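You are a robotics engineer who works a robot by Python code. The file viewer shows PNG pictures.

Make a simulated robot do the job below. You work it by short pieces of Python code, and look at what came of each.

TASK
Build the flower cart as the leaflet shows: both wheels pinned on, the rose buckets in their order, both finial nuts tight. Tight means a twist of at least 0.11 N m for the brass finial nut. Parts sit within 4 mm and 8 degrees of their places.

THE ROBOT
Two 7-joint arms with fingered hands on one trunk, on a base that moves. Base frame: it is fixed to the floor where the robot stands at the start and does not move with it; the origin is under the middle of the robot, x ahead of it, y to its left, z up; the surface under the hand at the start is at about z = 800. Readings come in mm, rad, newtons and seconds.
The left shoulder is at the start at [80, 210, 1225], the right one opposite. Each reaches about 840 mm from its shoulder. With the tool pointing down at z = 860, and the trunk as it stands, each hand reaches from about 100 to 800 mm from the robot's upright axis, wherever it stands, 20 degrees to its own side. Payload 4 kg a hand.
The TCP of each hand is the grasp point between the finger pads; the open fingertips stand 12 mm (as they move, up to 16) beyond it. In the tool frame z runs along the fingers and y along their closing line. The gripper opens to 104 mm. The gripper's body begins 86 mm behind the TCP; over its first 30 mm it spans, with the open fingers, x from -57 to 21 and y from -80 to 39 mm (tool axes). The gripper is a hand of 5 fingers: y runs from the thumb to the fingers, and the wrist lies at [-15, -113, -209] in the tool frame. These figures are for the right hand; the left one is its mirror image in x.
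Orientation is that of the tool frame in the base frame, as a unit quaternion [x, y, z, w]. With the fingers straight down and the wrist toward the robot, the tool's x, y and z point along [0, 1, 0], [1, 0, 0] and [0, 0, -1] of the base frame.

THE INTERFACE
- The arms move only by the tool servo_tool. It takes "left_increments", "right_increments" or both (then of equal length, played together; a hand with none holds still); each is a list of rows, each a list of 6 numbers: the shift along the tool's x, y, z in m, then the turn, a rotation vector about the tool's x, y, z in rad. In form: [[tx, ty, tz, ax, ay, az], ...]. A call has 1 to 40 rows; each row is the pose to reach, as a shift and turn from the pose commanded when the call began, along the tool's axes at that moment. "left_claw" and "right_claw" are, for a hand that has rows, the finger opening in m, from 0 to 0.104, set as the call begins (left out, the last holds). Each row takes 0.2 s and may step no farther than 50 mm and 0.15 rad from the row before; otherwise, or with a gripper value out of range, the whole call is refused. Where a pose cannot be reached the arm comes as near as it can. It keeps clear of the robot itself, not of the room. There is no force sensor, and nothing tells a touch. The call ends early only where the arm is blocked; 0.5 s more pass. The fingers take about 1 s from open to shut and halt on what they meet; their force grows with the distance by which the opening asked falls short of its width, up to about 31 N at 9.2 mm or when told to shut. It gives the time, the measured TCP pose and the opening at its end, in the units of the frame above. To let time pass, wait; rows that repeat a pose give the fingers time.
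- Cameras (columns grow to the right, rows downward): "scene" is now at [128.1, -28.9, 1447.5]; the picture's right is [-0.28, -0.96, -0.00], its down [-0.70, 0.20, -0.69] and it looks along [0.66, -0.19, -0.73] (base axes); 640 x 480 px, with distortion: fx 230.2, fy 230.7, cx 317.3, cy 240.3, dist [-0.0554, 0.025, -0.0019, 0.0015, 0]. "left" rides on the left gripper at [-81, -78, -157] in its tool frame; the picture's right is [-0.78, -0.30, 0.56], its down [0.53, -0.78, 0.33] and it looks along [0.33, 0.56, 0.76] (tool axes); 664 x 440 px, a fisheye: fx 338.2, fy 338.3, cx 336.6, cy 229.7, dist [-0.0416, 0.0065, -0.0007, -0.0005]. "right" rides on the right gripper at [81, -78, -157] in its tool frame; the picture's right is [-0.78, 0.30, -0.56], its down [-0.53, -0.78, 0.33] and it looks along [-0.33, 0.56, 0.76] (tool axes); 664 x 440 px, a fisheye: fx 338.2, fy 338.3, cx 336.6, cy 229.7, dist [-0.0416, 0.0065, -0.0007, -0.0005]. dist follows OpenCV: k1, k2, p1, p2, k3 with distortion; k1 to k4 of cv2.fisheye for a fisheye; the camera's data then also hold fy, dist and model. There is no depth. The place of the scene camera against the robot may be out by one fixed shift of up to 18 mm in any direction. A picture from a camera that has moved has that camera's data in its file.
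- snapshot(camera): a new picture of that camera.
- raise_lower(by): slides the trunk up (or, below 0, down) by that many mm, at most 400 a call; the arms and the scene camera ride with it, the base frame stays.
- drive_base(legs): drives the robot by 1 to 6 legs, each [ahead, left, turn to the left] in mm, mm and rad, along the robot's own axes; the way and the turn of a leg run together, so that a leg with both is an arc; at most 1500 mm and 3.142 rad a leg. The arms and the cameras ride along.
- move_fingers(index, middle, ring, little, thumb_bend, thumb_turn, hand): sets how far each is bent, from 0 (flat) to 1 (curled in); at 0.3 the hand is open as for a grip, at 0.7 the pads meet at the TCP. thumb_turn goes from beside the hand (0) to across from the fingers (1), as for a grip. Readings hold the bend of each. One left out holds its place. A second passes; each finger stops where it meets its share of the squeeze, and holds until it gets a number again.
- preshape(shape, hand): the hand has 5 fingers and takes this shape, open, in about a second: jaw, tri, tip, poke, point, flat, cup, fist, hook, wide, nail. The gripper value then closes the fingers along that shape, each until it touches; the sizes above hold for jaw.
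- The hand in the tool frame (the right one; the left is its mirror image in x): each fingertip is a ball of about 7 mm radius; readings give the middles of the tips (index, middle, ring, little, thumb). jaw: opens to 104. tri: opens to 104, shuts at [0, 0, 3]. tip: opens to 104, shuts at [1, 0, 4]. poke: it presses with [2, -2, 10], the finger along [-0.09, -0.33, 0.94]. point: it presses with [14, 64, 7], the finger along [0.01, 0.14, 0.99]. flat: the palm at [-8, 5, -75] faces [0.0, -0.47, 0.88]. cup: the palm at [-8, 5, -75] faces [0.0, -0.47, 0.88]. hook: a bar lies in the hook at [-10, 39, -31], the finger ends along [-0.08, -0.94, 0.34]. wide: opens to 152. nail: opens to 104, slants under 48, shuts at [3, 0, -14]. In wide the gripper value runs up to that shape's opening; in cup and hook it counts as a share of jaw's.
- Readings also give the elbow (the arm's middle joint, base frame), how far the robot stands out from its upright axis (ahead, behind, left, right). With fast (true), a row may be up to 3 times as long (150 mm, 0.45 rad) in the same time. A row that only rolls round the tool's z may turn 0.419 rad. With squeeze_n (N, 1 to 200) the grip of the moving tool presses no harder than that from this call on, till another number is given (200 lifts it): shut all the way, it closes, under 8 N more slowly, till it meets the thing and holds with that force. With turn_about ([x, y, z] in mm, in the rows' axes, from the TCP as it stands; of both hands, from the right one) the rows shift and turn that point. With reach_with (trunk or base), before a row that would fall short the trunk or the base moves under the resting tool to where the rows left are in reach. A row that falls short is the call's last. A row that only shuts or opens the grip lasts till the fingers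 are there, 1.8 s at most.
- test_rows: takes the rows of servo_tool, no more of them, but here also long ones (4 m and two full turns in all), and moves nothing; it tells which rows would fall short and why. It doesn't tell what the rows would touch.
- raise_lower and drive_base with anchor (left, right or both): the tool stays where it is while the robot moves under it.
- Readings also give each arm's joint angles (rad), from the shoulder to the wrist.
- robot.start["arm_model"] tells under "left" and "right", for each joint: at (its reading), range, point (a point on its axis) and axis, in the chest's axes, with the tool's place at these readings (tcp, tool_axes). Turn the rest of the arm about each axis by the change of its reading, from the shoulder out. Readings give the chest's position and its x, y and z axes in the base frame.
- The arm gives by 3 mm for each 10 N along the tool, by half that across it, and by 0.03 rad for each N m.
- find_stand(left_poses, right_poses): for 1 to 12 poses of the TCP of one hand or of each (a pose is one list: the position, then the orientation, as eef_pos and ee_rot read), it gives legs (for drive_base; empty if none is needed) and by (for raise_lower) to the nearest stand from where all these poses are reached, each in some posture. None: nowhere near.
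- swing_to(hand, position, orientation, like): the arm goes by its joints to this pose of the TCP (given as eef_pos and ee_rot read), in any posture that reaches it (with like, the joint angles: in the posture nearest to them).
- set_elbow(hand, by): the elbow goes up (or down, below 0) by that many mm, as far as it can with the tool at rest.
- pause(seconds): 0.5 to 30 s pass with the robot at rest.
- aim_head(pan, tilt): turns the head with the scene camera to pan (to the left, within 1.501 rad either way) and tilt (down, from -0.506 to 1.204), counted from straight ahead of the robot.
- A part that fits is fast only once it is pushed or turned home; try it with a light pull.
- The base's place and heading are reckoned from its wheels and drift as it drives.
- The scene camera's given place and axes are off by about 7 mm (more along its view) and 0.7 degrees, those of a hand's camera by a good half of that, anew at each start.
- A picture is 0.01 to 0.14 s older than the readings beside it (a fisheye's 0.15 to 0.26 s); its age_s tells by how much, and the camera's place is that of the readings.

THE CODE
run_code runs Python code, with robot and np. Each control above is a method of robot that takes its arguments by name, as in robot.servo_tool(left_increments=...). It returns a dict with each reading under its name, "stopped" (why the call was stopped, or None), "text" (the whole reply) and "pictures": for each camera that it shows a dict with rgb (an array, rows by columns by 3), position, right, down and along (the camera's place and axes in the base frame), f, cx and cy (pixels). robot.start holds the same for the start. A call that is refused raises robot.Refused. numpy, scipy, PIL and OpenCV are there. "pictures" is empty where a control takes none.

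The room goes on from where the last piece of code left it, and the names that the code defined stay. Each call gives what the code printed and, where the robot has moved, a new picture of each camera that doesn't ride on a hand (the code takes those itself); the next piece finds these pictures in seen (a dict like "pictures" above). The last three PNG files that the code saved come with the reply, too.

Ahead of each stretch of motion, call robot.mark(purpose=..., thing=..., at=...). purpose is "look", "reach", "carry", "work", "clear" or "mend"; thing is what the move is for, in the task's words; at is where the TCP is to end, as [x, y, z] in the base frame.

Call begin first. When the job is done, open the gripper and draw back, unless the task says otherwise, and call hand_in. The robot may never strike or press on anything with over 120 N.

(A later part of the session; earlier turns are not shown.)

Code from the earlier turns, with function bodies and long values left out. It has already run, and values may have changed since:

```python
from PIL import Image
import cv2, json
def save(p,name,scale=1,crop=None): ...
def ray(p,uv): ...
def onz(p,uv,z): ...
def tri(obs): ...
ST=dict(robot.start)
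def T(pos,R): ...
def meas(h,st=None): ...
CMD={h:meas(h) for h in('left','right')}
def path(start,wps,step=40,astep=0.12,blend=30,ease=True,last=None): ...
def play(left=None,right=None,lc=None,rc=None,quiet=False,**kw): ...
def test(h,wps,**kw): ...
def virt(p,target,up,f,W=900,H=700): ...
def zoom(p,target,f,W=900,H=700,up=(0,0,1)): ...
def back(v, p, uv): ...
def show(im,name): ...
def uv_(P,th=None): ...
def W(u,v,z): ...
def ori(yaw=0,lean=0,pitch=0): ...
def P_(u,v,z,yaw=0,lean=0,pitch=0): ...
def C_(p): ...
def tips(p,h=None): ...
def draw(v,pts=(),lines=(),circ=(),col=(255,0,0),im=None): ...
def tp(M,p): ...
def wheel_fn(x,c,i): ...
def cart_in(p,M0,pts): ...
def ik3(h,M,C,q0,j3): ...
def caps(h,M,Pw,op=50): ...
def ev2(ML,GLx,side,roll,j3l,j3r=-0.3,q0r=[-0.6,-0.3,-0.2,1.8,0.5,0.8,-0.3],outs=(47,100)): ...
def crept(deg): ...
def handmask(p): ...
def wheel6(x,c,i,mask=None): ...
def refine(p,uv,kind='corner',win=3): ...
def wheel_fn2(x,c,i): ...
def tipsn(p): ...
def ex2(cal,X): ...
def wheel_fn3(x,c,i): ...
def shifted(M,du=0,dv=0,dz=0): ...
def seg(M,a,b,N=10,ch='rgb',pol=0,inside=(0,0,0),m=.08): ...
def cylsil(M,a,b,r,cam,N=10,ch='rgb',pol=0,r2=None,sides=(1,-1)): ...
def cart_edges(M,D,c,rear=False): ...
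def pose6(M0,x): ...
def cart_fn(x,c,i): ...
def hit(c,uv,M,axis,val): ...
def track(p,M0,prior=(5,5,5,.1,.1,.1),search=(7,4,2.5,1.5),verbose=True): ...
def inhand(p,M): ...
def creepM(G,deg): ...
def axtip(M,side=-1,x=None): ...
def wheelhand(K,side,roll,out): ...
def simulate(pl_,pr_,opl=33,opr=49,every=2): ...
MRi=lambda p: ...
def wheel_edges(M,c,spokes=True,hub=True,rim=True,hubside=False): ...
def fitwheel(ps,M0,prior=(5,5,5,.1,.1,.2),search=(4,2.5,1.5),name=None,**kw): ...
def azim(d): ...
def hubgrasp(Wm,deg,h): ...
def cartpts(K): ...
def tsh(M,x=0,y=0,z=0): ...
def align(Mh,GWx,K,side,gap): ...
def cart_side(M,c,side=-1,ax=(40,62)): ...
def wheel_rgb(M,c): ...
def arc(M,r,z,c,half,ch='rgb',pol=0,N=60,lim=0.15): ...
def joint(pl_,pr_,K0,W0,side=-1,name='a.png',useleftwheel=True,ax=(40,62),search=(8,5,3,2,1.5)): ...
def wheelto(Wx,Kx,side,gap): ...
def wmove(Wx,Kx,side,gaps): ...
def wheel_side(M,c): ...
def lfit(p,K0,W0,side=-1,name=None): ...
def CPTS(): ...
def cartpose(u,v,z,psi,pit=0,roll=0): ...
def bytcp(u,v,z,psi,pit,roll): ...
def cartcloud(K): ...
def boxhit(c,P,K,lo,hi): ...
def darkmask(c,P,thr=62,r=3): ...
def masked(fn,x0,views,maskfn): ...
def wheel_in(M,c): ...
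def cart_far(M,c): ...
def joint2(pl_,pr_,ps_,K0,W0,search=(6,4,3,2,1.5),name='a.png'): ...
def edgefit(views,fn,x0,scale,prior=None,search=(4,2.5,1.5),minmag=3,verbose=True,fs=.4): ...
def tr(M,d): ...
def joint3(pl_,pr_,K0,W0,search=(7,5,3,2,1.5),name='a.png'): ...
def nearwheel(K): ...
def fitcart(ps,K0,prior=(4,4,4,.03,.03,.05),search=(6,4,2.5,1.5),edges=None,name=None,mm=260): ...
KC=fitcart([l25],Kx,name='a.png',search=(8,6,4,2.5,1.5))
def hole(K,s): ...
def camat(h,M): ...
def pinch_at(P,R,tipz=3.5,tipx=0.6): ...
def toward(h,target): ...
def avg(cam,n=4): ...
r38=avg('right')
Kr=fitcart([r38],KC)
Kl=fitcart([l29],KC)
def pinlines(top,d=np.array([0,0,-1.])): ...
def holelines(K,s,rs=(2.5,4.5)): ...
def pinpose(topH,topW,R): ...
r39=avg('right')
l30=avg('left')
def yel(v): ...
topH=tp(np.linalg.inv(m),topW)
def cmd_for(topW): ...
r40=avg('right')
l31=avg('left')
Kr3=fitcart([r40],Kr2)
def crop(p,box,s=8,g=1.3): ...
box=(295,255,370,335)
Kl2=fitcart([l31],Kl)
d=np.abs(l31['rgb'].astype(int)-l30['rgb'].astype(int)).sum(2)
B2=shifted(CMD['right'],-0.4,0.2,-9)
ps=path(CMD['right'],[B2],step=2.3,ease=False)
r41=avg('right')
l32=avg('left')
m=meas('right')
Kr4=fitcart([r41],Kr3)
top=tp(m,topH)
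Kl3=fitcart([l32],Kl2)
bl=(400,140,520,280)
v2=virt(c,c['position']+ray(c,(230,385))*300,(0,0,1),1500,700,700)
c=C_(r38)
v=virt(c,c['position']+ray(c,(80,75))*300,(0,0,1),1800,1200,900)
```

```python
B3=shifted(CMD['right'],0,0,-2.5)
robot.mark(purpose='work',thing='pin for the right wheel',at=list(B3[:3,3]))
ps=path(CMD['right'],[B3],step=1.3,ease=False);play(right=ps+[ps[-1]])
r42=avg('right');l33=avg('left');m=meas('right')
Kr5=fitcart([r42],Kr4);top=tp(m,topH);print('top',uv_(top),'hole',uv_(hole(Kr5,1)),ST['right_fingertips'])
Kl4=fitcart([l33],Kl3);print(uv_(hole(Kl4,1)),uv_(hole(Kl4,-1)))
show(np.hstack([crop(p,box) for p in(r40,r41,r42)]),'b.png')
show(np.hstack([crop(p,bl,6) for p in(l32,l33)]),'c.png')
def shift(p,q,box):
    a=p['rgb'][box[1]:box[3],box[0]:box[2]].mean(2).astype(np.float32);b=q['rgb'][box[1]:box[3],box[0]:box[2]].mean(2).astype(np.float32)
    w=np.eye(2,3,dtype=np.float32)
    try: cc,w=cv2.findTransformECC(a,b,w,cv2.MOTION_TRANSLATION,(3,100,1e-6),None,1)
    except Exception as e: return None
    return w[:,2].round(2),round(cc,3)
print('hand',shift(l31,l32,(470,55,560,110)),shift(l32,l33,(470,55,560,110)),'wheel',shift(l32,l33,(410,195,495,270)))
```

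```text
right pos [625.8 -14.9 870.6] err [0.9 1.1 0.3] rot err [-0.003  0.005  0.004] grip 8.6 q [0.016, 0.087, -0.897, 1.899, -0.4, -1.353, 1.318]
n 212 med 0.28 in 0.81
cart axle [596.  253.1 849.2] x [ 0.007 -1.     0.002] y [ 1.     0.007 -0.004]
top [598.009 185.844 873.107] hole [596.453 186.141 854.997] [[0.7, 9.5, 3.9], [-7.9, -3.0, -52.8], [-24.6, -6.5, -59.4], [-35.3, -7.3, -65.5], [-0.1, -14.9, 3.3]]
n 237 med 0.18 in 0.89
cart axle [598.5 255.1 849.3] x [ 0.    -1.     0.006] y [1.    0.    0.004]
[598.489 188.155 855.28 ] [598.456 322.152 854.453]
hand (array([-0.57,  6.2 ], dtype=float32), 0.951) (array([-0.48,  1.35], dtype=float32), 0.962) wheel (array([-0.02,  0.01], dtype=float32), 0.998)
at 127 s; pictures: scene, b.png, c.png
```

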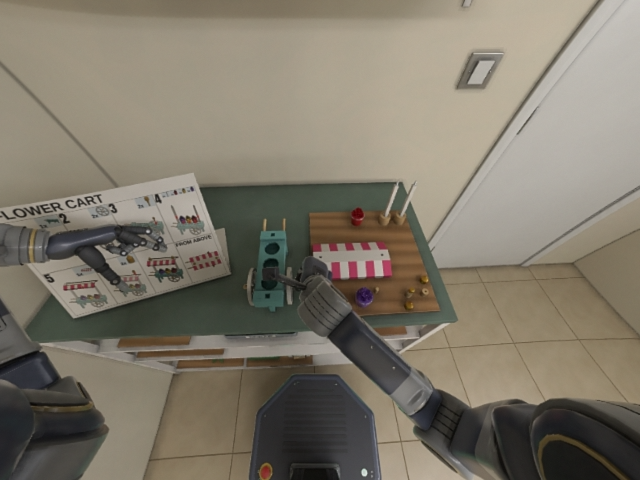

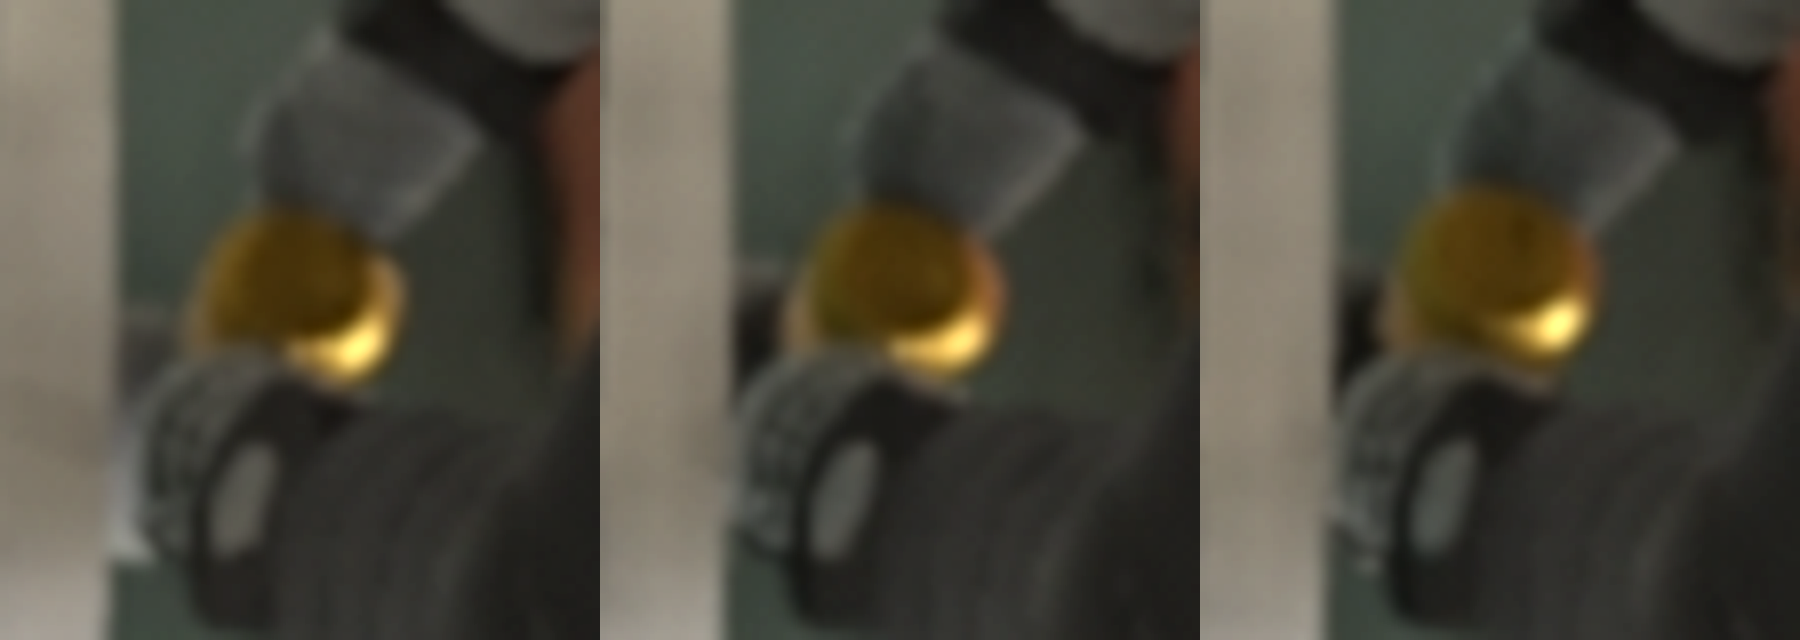

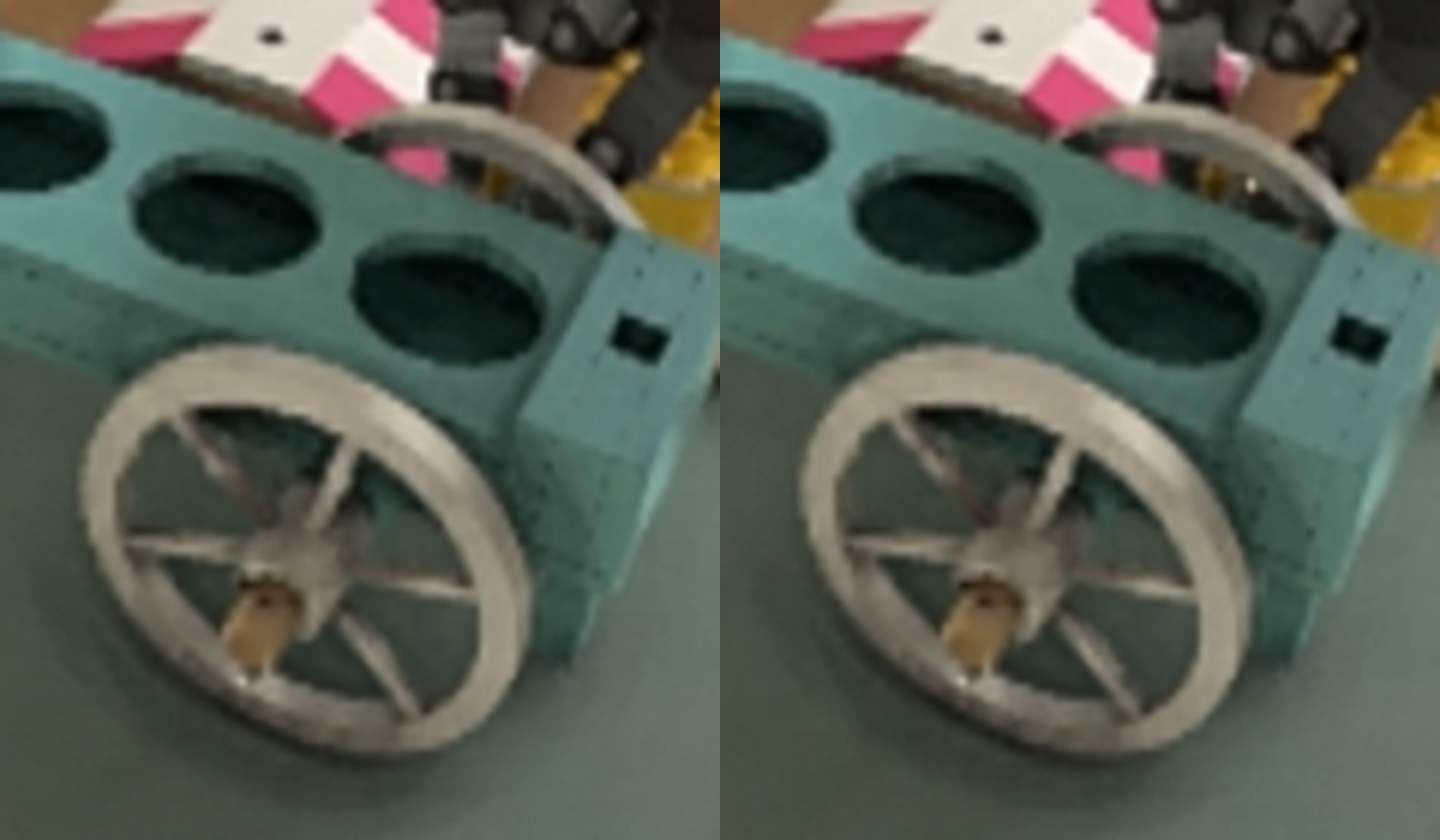

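```python
B4=shifted(CMD['right'],0,0,3.5)
robot.mark(purpose='work',thing='pin for the right wheel',at=list(B4[:3,3]))
ps=path(CMD['right'],[B4],step=1.8,ease=False);play(right=ps+[ps[-1]])
r43=avg('right');l34=avg('left');m=meas('right')
show(np.hstack([crop(p,box) for p in(r41,r42,r43)]),'b.png')
show(np.hstack([crop(p,bl,6) for p in(l33,l34)]),'c.png')
print('hand',shift(l33,l34,(470,55,560,110)),'wheel',shift(l33,l34,(410,195,495,270)),'body',shift(l33,l34,(360,140,450,190)))
```

```text
right pos [625.2 -14.8 873.8] err [ 0.3  1.2 -0. ] rot err [-0.003  0.005  0.004] grip 9.1 q [0.01, 0.096, -0.897, 1.906, -0.396, -1.367, 1.319]
hand (array([ 0.31, -1.44], dtype=float32), 0.965) wheel (array([0.02, 0.02], dtype=float32), 0.996) body (array([0.04, 0.02], dtype=float32), 0.997)
at 128 s; pictures: scene, b.png, c.png
```

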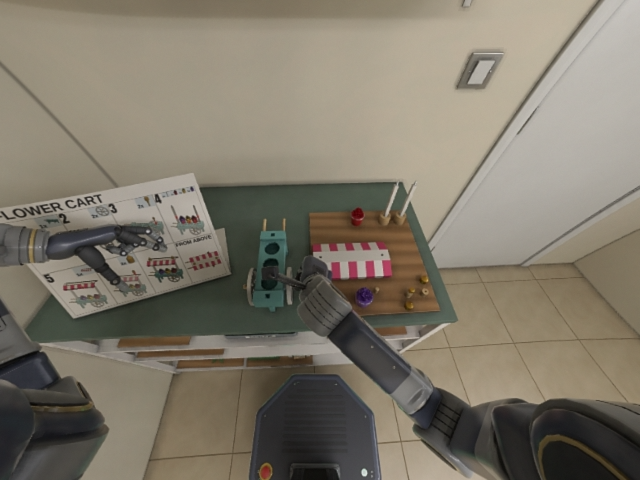

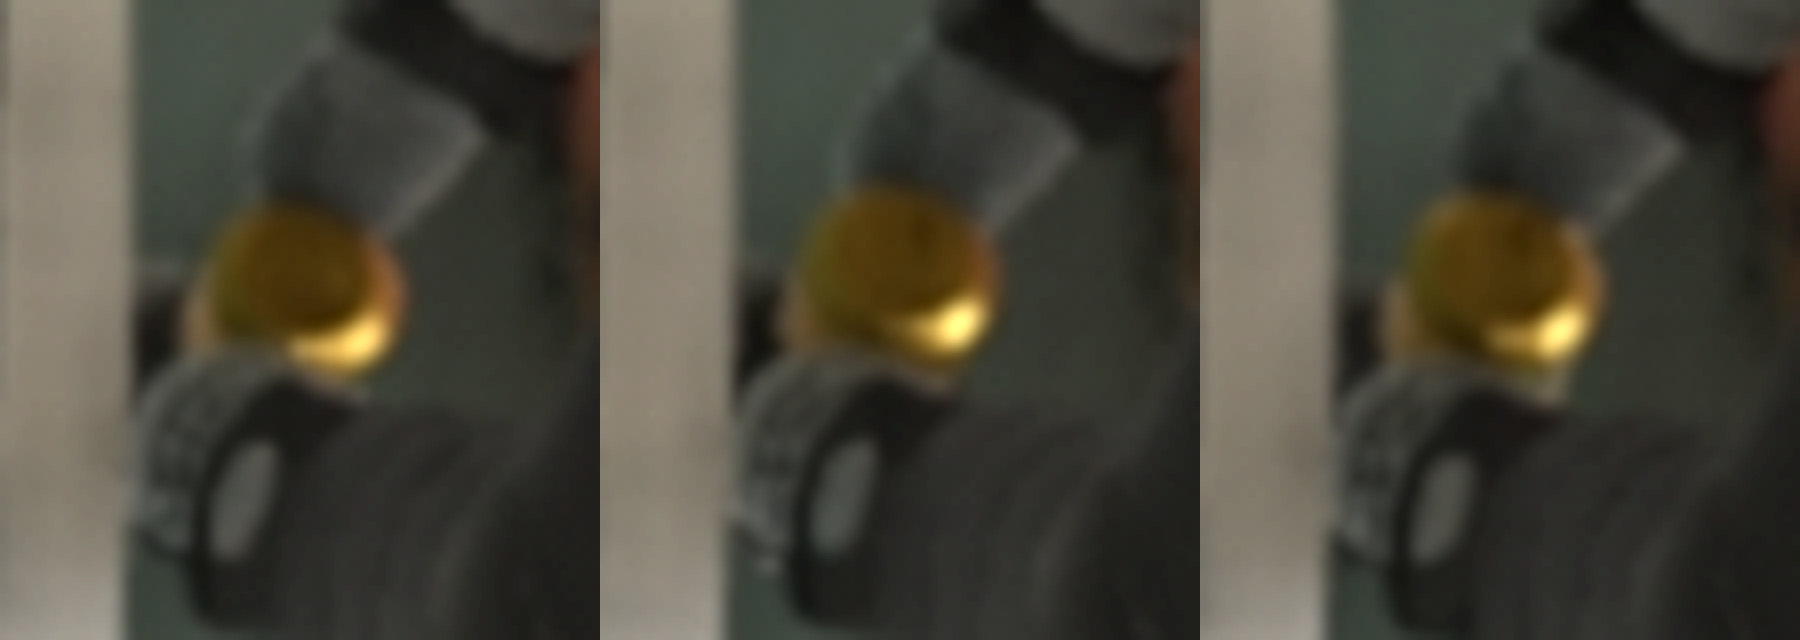

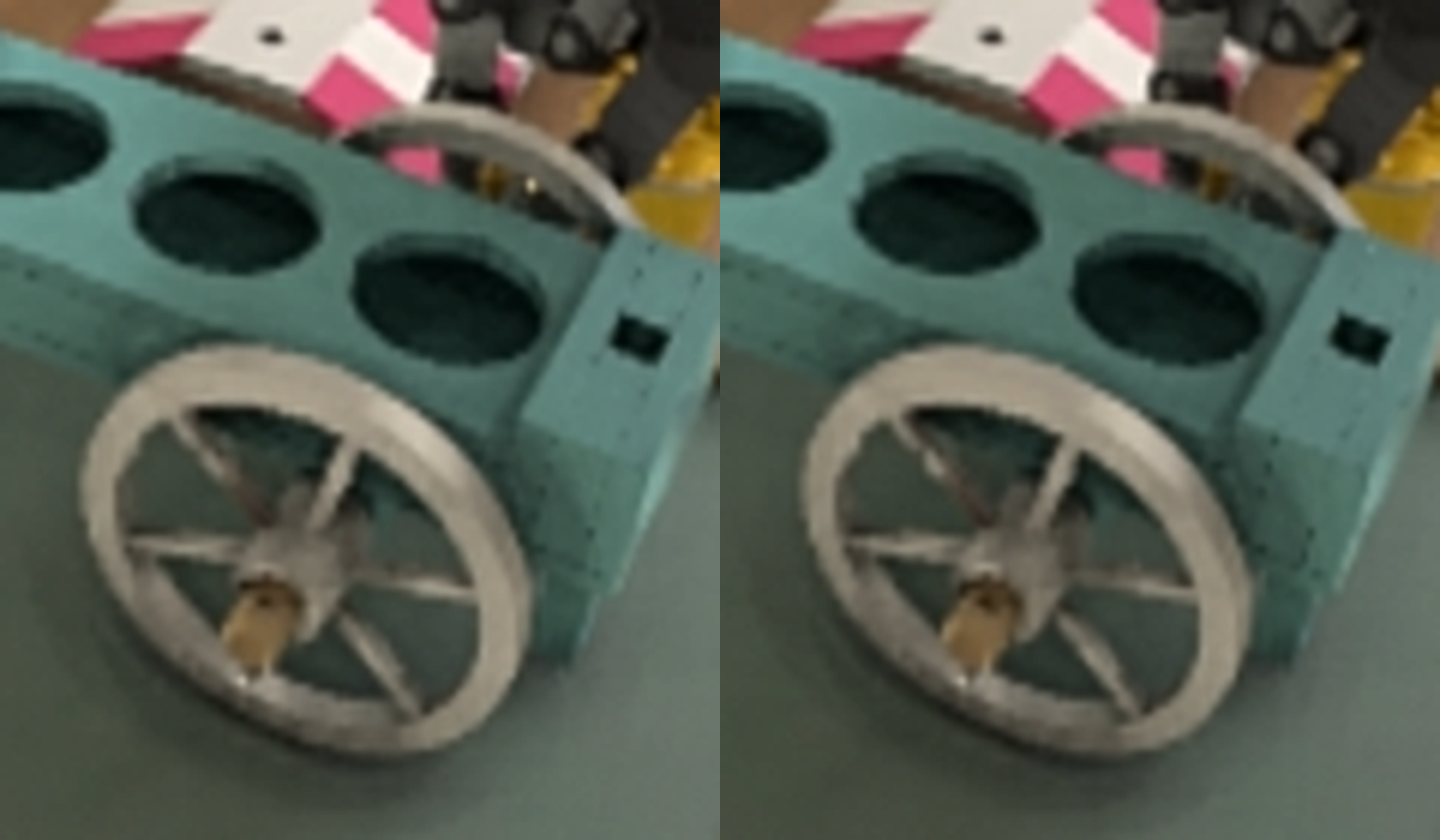

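```python
B5=shifted(CMD['right'],0,0,-3)
robot.mark(purpose='work',thing='pin for the right wheel',at=list(B5[:3,3]))
play(right=path(CMD['right'],[B5],step=1.6,ease=False),quiet=True)
R1=ori(0,-10)
pre=pinch_at(W(573.8,-125.5,885),R1)
w1=shifted(B5,0,-14,40);w2=P_(590,110,945,-15,15)
print(test('right',[w1,w2,pre,P_(598,321,930,0,-10),P_(598,321,872,0,-10)]))
robot.mark(purpose='clear',thing='pin for the right wheel',at=list(w1[:3,3]))
play(right=[B5],rc=26,quiet=True)
ps=path(CMD['right'],[w1,w2],step=28,blend=25);
play(right=ps+[ps[-1]])
r44=avg('right');l35=avg('left')
cr=C_(r44);Kr6=fitcart([r44],Kr)
v=zoom(cr,hole(Kr6,1)+[0,0,5],4000,700,700);v['rgb']=np.clip(v['rgb']*1.5,0,255).astype(np.uint8)
show(np.hstack([v['rgb'],draw(v,lines=pinlines(hole(Kr6,1)+[0,0,21])+holelines(Kr6,1))]),'b.png');save(r44,'a.png',2)
```

```text
every row is in reach
right fingertips at the last pose, as now bent (base frame): [[679.0, 112.0, 868.0], [666.0, 116.0, 922.0], [657.0, 104.0, 933.0], [653.0, 95.0, 941.0], [654.0, 120.0, 869.0]]
right pos [594.7 -80.8 945. ] err [0.3 2.2 0. ] rot err [0.001 0.    0.   ] grip 24.0 q [0.079, 0.23, -0.815, 2.152, -0.239, -1.74, 0.97]
n 188 med 0.22 in 0.85
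cart axle [596.5 254.  849.6] x [ 0.009 -1.     0.005] y [ 1.     0.009 -0.007]
at 132 s; pictures: scene, b.png, a.png
```

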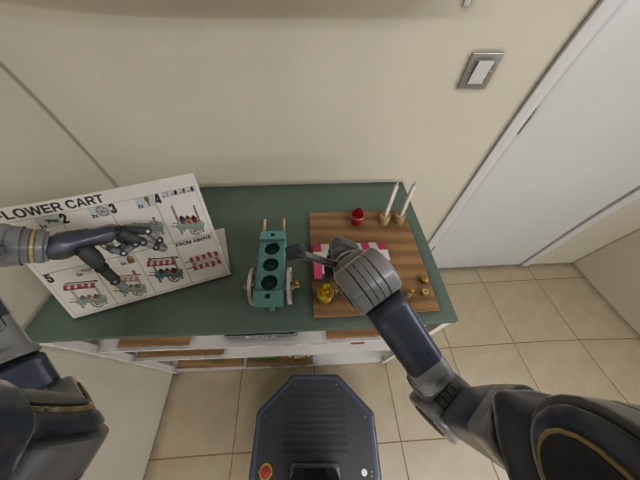

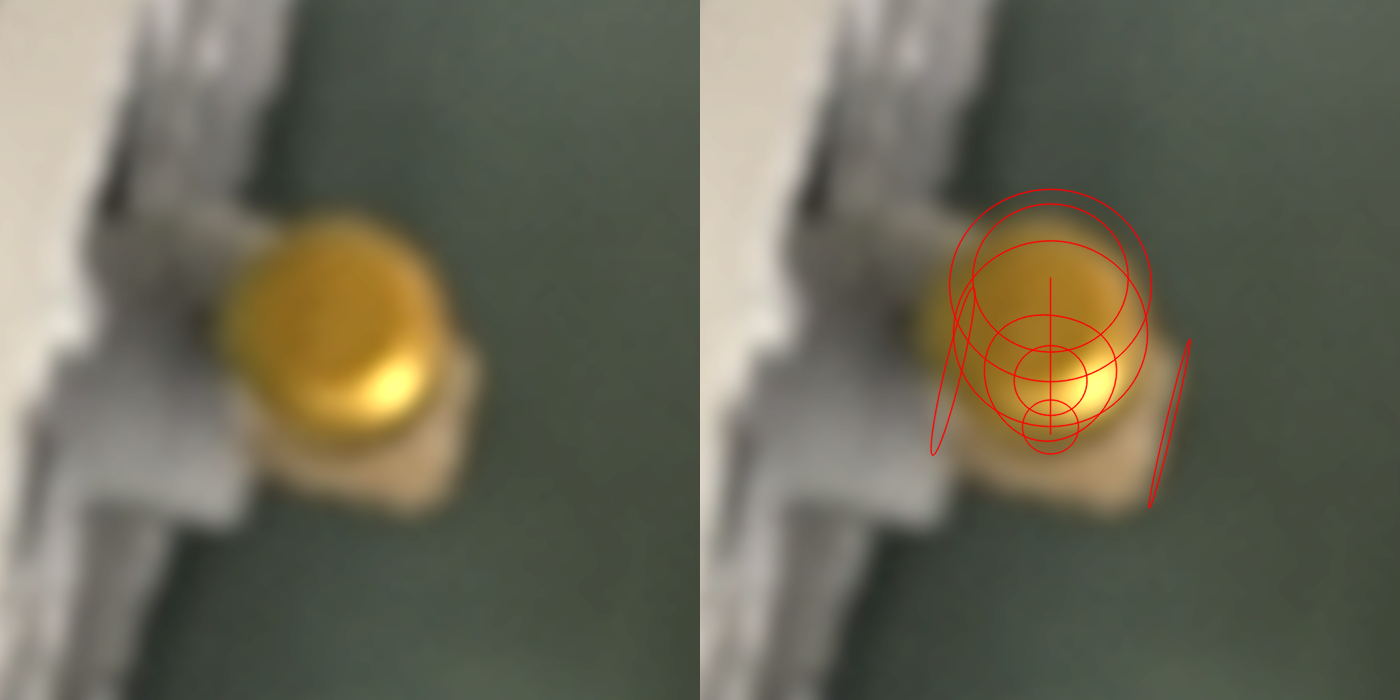

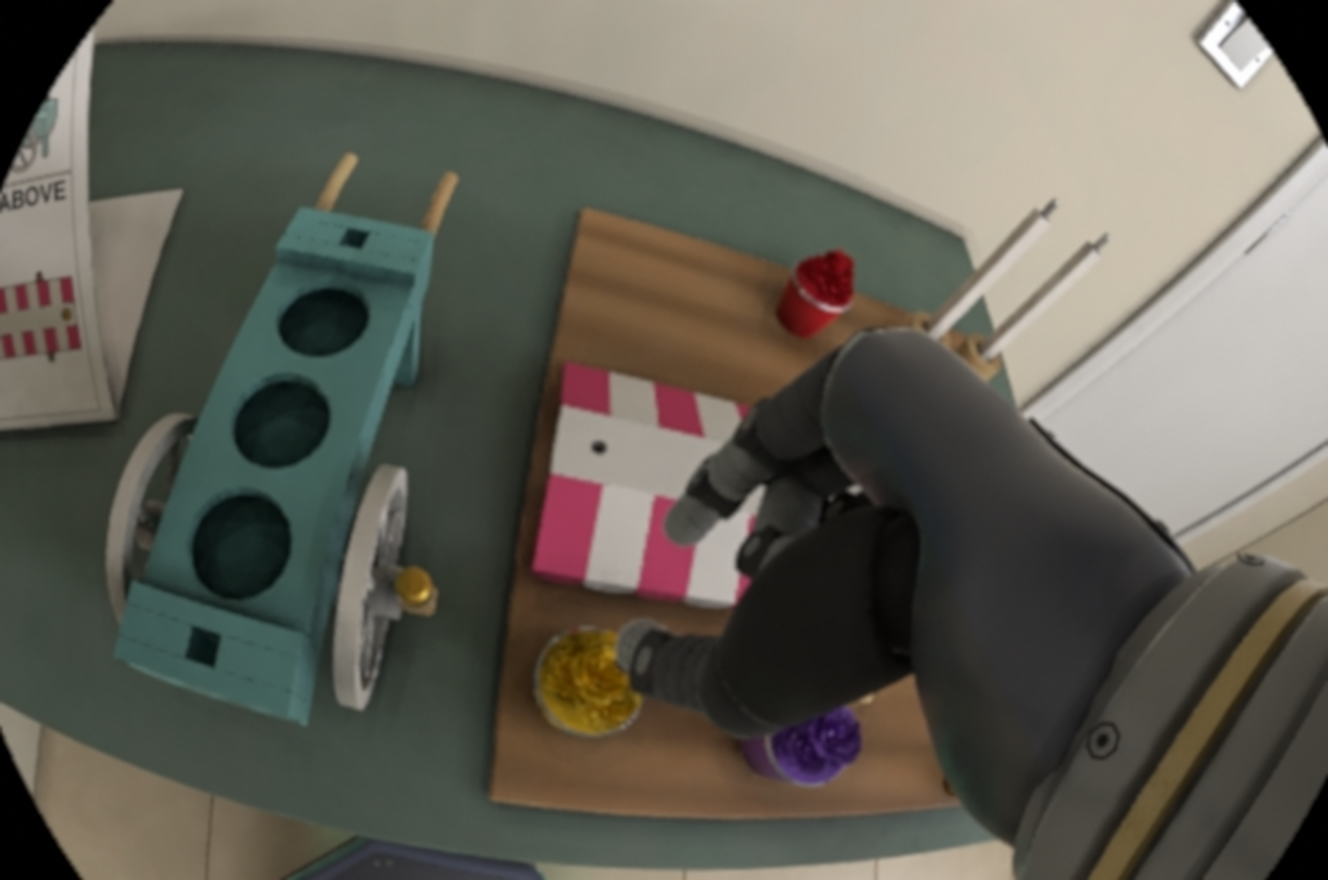

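```python
pre=pinch_at(W(573.8,-125.5,878),R1)
robot.mark(purpose='reach',thing='pin for the left wheel',at=list(pre[:3,3]))
ps=path(CMD['right'],[P_(578,-85,930,-2,-7),pre],step=36,blend=45,last=9)
play(right=ps+[ps[-1]],rc=29)
r45=avg('right');l36=avg('left');m=meas('right')
cr=C_(r45);Kr7=fitcart([r45],Kr6)
v=zoom(cr,hole(Kr7,1)+[0,0,5],4000,700,700);v['rgb']=np.clip(v['rgb']*1.5,0,255).astype(np.uint8)
show(np.hstack([v['rgb'],draw(v,lines=pinlines(hole(Kr7,1)+[0,0,21])+holelines(Kr7,1))]),'b.png');save(r45,'a.png',2)
p1=W(573.8,-125.5,851.5)
v=zoom(cr,p1+[0,0,0],2500,700,700);v['rgb']=np.clip(v['rgb']*1.3,0,255).astype(np.uint8)
cl=C_(l36);vl=zoom(cl,p1+[0,0,10],5000,700,700)
show(np.hstack([draw(v,lines=pinlines(p1),pts=list(tips(r45))[::4]),draw(vl,lines=pinlines(p1),pts=list(tips(r45))[::4])]),'c.png')
print(ST['right_fingertips'])
```

```text
right pos [ 505.  -299.5  882.5] err [0.7 1.6 0.9] rot err [-0.006  0.004  0.   ] grip 25.1 q [0.675, -0.154, -0.473, 2.199, -0.045, -1.396, -0.339]
numpy/_core/fromnumeric.py:3860: RuntimeWarning: Mean of empty slice.
  return _methods._mean(a, axis=axis, dtype=dtype,
numpy/_core/_methods.py:144: RuntimeWarning: invalid value encountered in scalar divide
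  ret = ret.dtype.type(ret / rcount)
code63:41: RuntimeWarning: Mean of empty slice.
  if verbose: print('n',len(r),'med',np.median(np.abs(r)).round(2),'in',(np.abs(r)<.6).mean().round(2))
n 0 med nan in nan
cart axle [596.5 254.  849.6] x [ 0.009 -1.     0.005] y [ 1.     0.009 -0.007]
[[0.2, 20.8, 4.6], [-8.3, -3.6, -47.1], [-24.8, -7.0, -54.8], [-35.8, -7.6, -61.9], [0.3, -22.5, 3.3]]
at 135 s; pictures: scene, b.png, a.png, c.png
```

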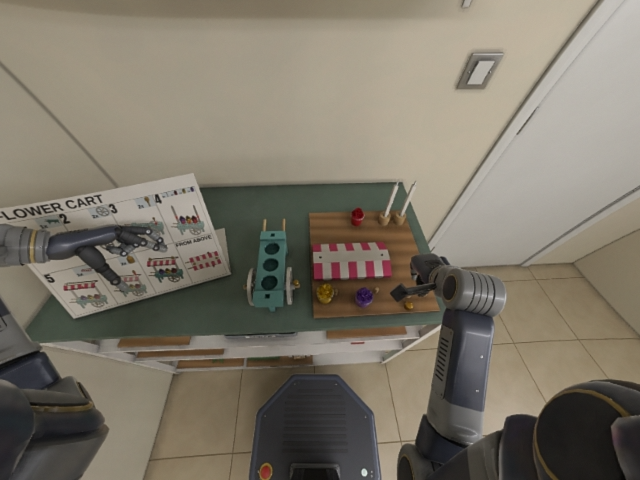

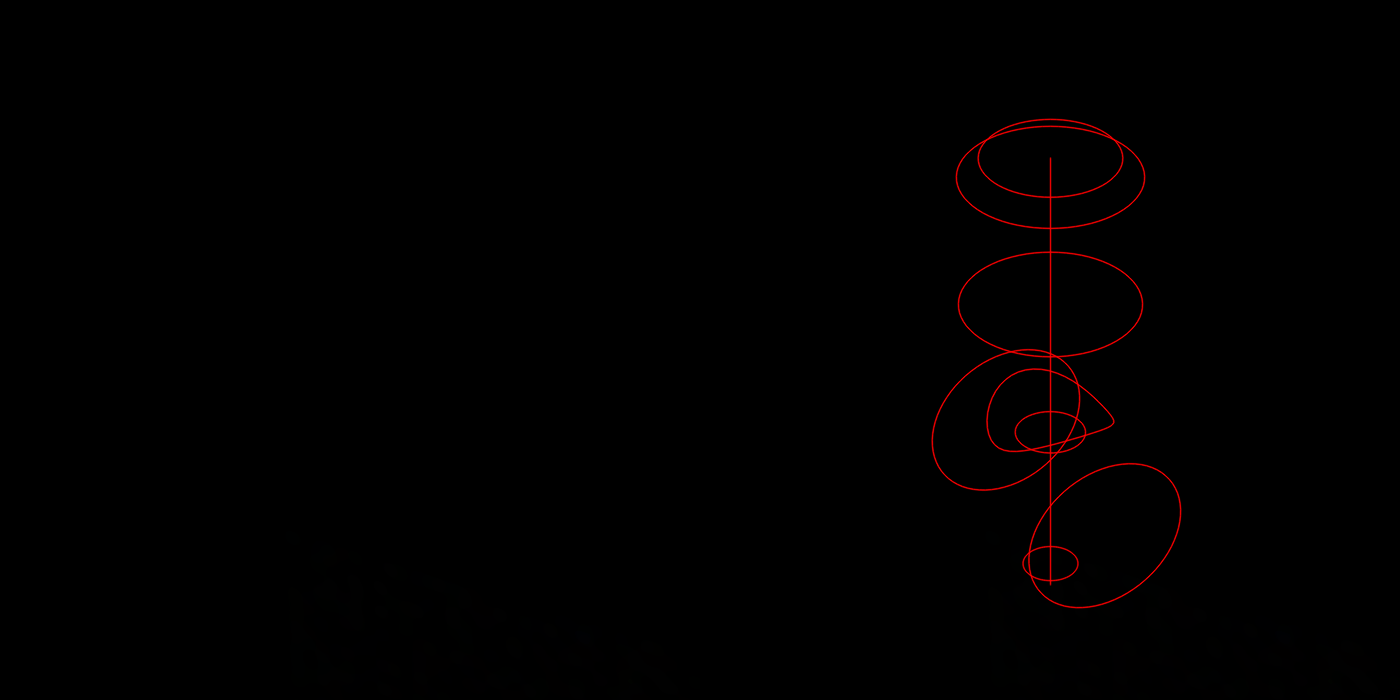

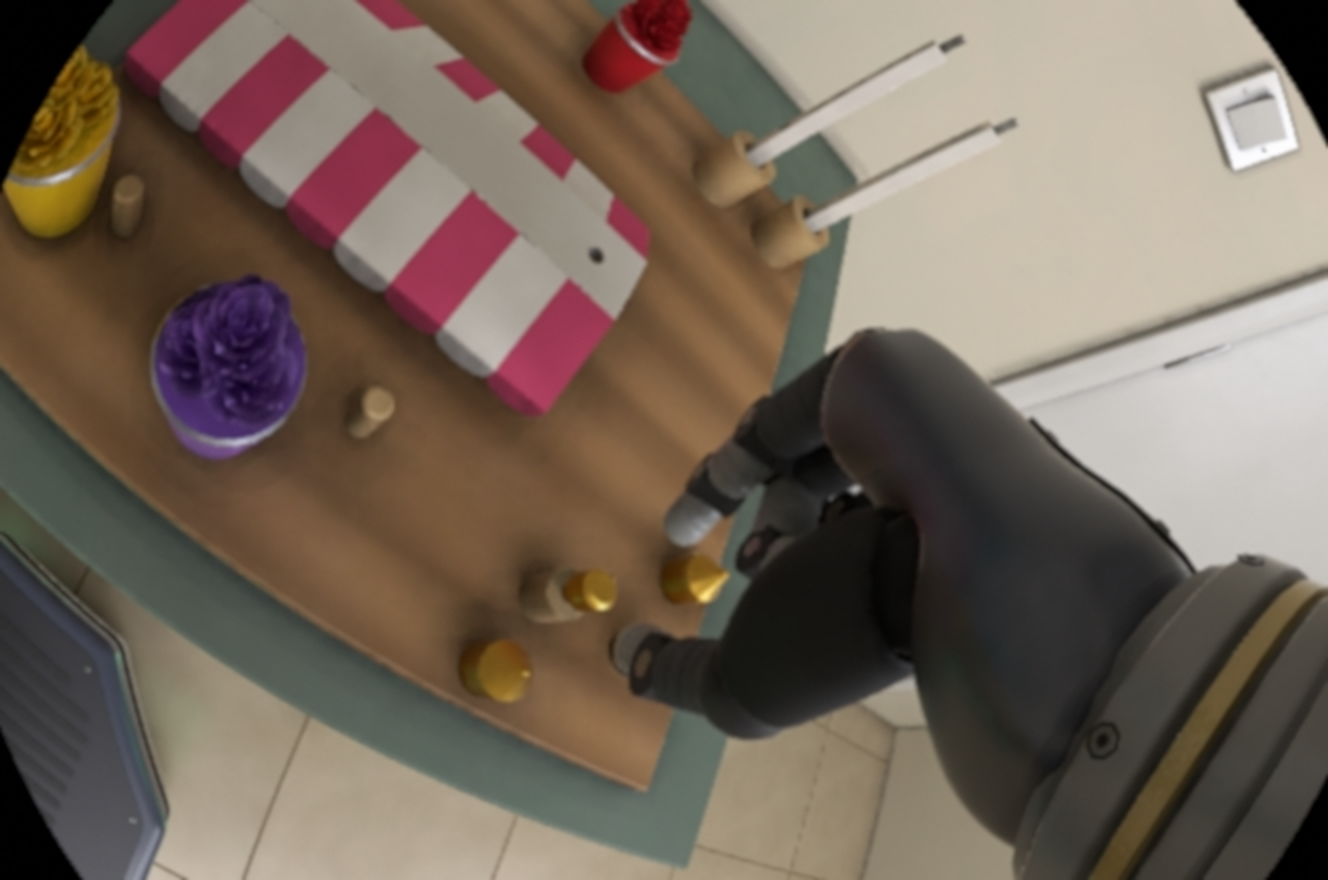

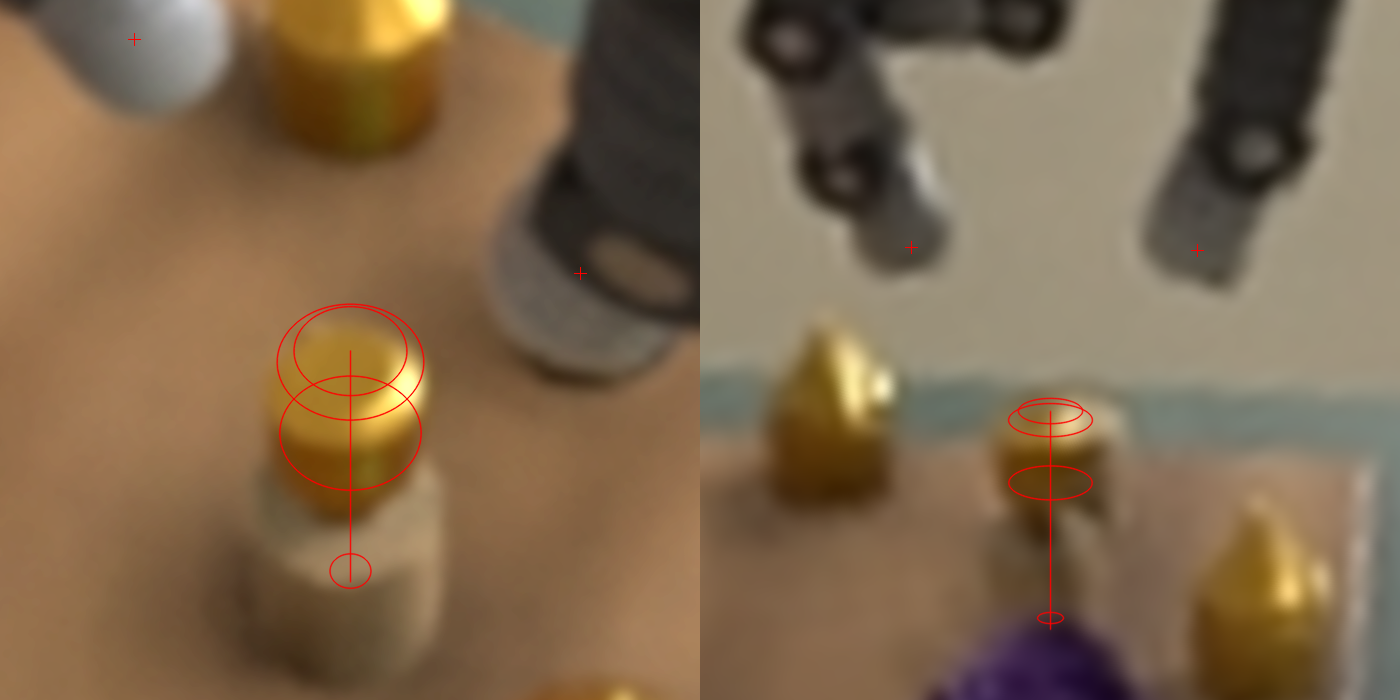

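```python
px=back(v,cr,(346,372))
for z in(849.5,850.5,851.5):print(uv_(onz(cr,px,z)))
p1=onz(cr,px,850.5)
Rm=m[:3,:3]
G=toward('right',pinch_at(p1+[0,0,-6],Rm,tipx=0.6)@T([0,1.0,0],np.eye(3)));print(uv_(G[:3,3]),uv_(CMD['right'][:3,3]))
robot.mark(purpose='reach',thing='pin for the left wheel',at=list(G[:3,3]))
ps=path(CMD['right'],[G],step=12,last=5);play(right=ps+[ps[-1]])
r46=avg('right',2);l37=avg('left',2);m=meas('right');cr=C_(r46);cl=C_(l37)
v=zoom(cr,p1,2500,700,700);v['rgb']=np.clip(v['rgb']*1.3,0,255).astype(np.uint8);vl=zoom(cl,p1+[0,0,0],5000,700,700)
show(np.hstack([draw(v,lines=pinlines(p1),pts=list(tips(r46))[::4]),draw(vl,lines=pinlines(p1),pts=list(tips(r46))[::4])]),'c.png')
```

```text
[ 573.567 -124.591  849.5  ]
[ 573.111 -123.972  850.5  ]
[ 572.656 -123.354  851.5  ]
[ 573.969 -125.696  847.1  ] [ 573.8   -125.483  881.551]
right pos [ 504.  -299.9  848.2] err [-0.4  1.5  1.1] rot err [-0.006  0.004  0.   ] grip 25.1 q [0.674, -0.236, -0.44, 2.126, -0.049, -1.246, -0.379]
at 136 s; pictures: scene, c.png
```

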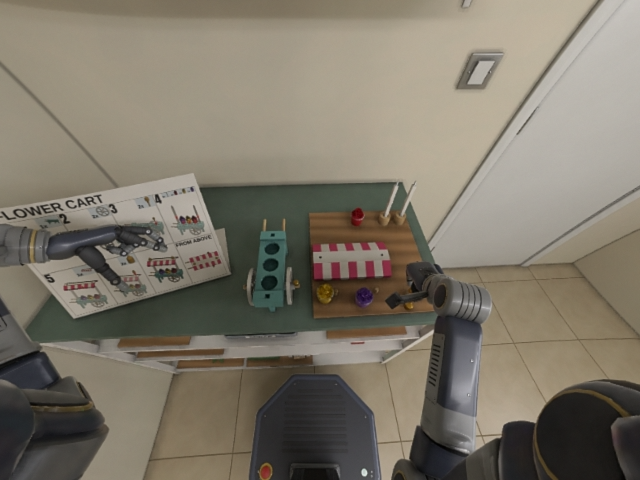

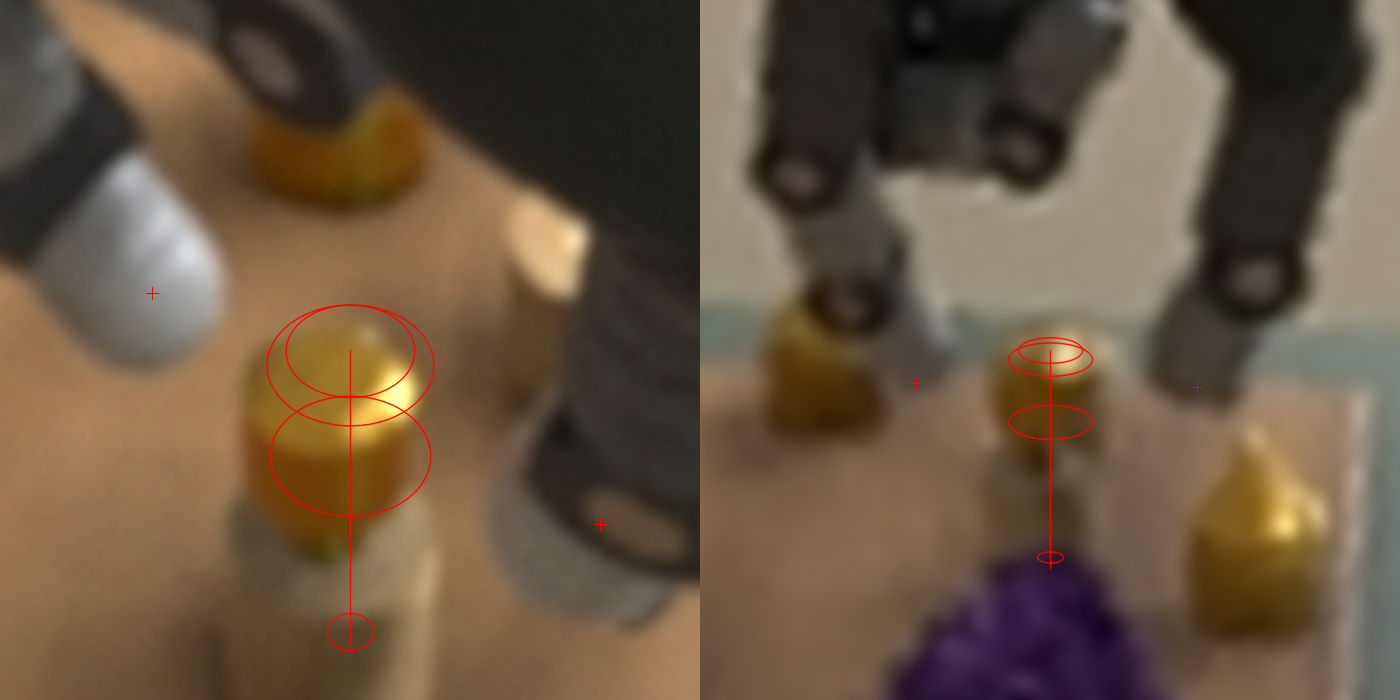

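```python
G2=shifted(CMD['right'],2.2,0.9,-3)
robot.mark(purpose='reach',thing='pin for the left wheel',at=list(G2[:3,3]))
play(right=[G2],quiet=True)
play(right=[G2,G2],rc=9.5)
r47=avg('right',2);l38=avg('left',2);print(ST['right_fingertips'])
U1=shifted(G2,0,0,40)
robot.mark(purpose='carry',thing='pin for the left wheel',at=list(U1[:3,3]))
ps=path(G2,[U1],step=11,last=11);play(right=ps+[ps[-1]])
r48=avg('right');l39=avg('left');m=meas('right');print(ST['right_fingertips'])
ims=[]
for pr_,pl_ in((r47,l38),(r48,l39)):
    cr=C_(pr_);cl=C_(pl_);mm=meas('right',pr_['st']);t0=mm[:3,3]+[0,0,-10]
    v=zoom(cr,t0,2500,600,600);v['rgb']=np.clip(v['rgb']*1.3,0,255).astype(np.uint8);vl=zoom(cl,t0,6000,600,600)
    ims.append(np.hstack([v['rgb'],vl['rgb']]))
show(np.vstack(ims),'c.png')
```

```text
right pos [ 506.4 -299.7  845.2] err [-0.4  1.5  1.1] rot err [-0.006  0.004  0.   ] grip 12.2 q [0.67, -0.234, -0.443, 2.114, -0.052, -1.234, -0.374]
[[1.0, 9.9, 2.9], [-8.9, -3.4, -49.6], [-24.8, -7.7, -57.7], [-35.9, -8.2, -64.1], [0.1, -12.7, 1.6]]
right pos [ 506.6 -298.5  884. ] err [-0.2  2.7 -0.1] rot err [-0.006  0.004  0.   ] grip 9.7 q [0.656, -0.143, -0.469, 2.203, -0.052, -1.407, -0.323]
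[[1.5, 10.3, 4.5], [-9.1, -1.8, -59.2], [-25.3, -5.1, -65.7], [-37.0, -5.7, -69.9], [0.2, -14.7, 2.7]]
at 140 s; pictures: scene, c.png
```

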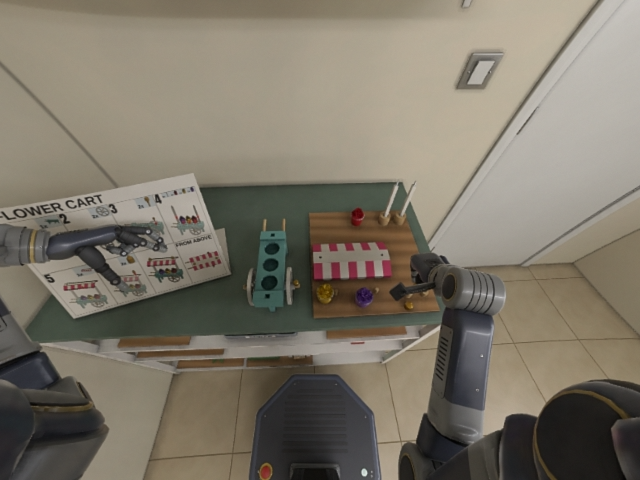

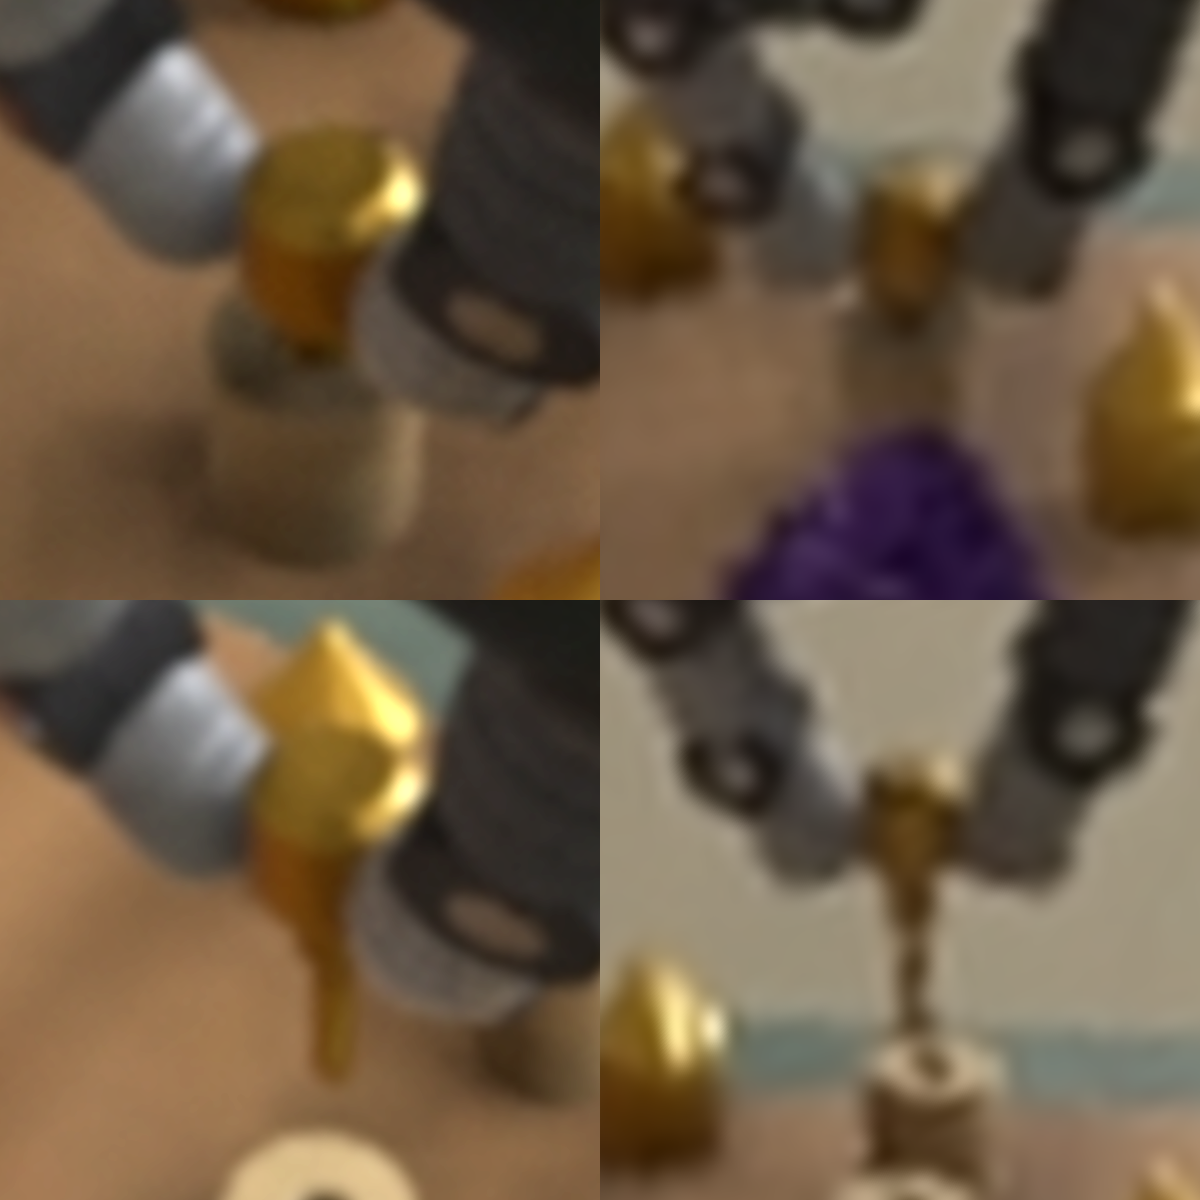

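```python
cr=C_(r48);cl=C_(l39);t0=m[:3,3]+[0,0,-10]
v=zoom(cr,t0,2500,600,600);vl=zoom(cl,t0,6000,600,600)
Xt,e=tri([(cr,back(v,cr,(330,178))),(cl,back(vl,cl,(314,172)))]);print('top',tp(np.linalg.inv(m),Xt),e)
mid=(tips(r48)[0]+tips(r48)[4])/2
top=onz(cr,back(v,cr,(333,180)),mid[2]+7.5);print(uv_(top),uv_(mid))
for L_ in(37,39,41):print(uv_(onz(cr,back(v,cr,(333,484)),top[2]-L_)))
topH=tp(np.linalg.inv(m),top)
Hl=hole(KC,-1)+W(-1,0,0)
Tg=toward('right',pinpose(topH,Hl+[0,0,39+13],m[:3,:3]))
wp=[shifted(CMD['right'],3,30,62),shifted(Tg,0,0,52),Tg]
ps=path(CMD['right'],wp,step=36,blend=30,last=8)
print([uv_(tp(p,topH)).round(0)-[0,0,39] for p in ps])
simulate([CMD['left']],ps,opl=48,opr=5,every=3)
```

```text
top [-0.799 -2.501 -6.778] [array([ 1.1, -1.1]), array([0.3, 0.3])]
[ 573.08  -123.675  887.81 ] [ 572.942 -122.076  880.31 ]
[ 572.411 -123.377  850.81 ]
[ 573.298 -124.626  848.81 ]
[ 574.184 -125.876  846.81 ]
[array([ 575., -117.,  869.]), array([ 577., -100.,  897.]), array([578., -74., 911.]), array([580., -40., 912.]), array([582.,  -5., 913.]), array([584.,  30., 914.]), array([585.,  65., 915.]), array([587.,  99., 916.]), array([589., 134., 917.]), array([591., 169., 917.]), array([593., 204., 918.]), array([594., 238., 919.]), array([596., 273., 920.]), array([598., 302., 918.]), array([598., 315., 906.]), array([599., 319., 890.]), array([599., 319., 877.]), array([599., 319., 869.])]
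0 e 0 0 clr 319 ('up', 'up') Lq [ 1.4  0.7 -0.6  1.5  1.5 -2.  -0.6] Rq [ 0.6 -0.1 -0.5  2.2 -0.1 -1.5 -0.3] Rwr [ 464.  -94. 1113.] Rcam [ 499.   -8. 1045.]
3 e 0 0 clr 310 ('up', 'cam') Lq [ 1.4  0.7 -0.6  1.5  1.5 -2.  -0.6] Rq [ 0.4  0.1 -0.7  2.3 -0.2 -1.8  0.1] Rwr [ 469.  -16. 1156.] Rcam [ 504.   69. 1088.]
6 e 0 0 clr 228 ('up', 'wr') Lq [ 1.4  0.7 -0.6  1.5  1.5 -2.  -0.6] Rq [ 0.1  0.4 -0.9  2.1 -0.3 -2.   0.6] Rwr [ 474.   88. 1159.] Rcam [ 510.  173. 1091.]
9 e 0 0 clr 155 ('up', 'wr') Lq [ 1.4  0.7 -0.6  1.5  1.5 -2.  -0.6] Rq [-0.4  0.6 -0.6  1.8 -0.3 -2.   0.8] Rwr [ 480.  192. 1161.] Rcam [ 515.  277. 1093.]
12 e 0 0 clr 108 ('up', 'wr') Lq [ 1.4  0.7 -0.6  1.5  1.5 -2.  -0.6] Rq [-0.7  0.8 -0.6  1.4 -0.3 -2.   1. ] Rwr [ 485.  296. 1164.] Rcam [ 520.  382. 1096.]
15 e 0 0 clr 86 ('f1', 'cam') Lq [ 1.4  0.7 -0.6  1.5  1.5 -2.  -0.6] Rq [-0.8  0.8 -0.6  1.2 -0.2 -1.8  1.1] Rwr [ 487.  342. 1134.] Rcam [ 523.  427. 1066.]
17 e 0 0 clr 79 ('f2', 'cam') Lq [ 1.4  0.7 -0.6  1.5  1.5 -2.  -0.6] Rq [-0.8  0.8 -0.6  1.2 -0.2 -1.8  1.1] Rwr [ 487.  342. 1113.] Rcam [ 523.  427. 1045.]
at 140 s; pictures: none, as the robot has not moved
```

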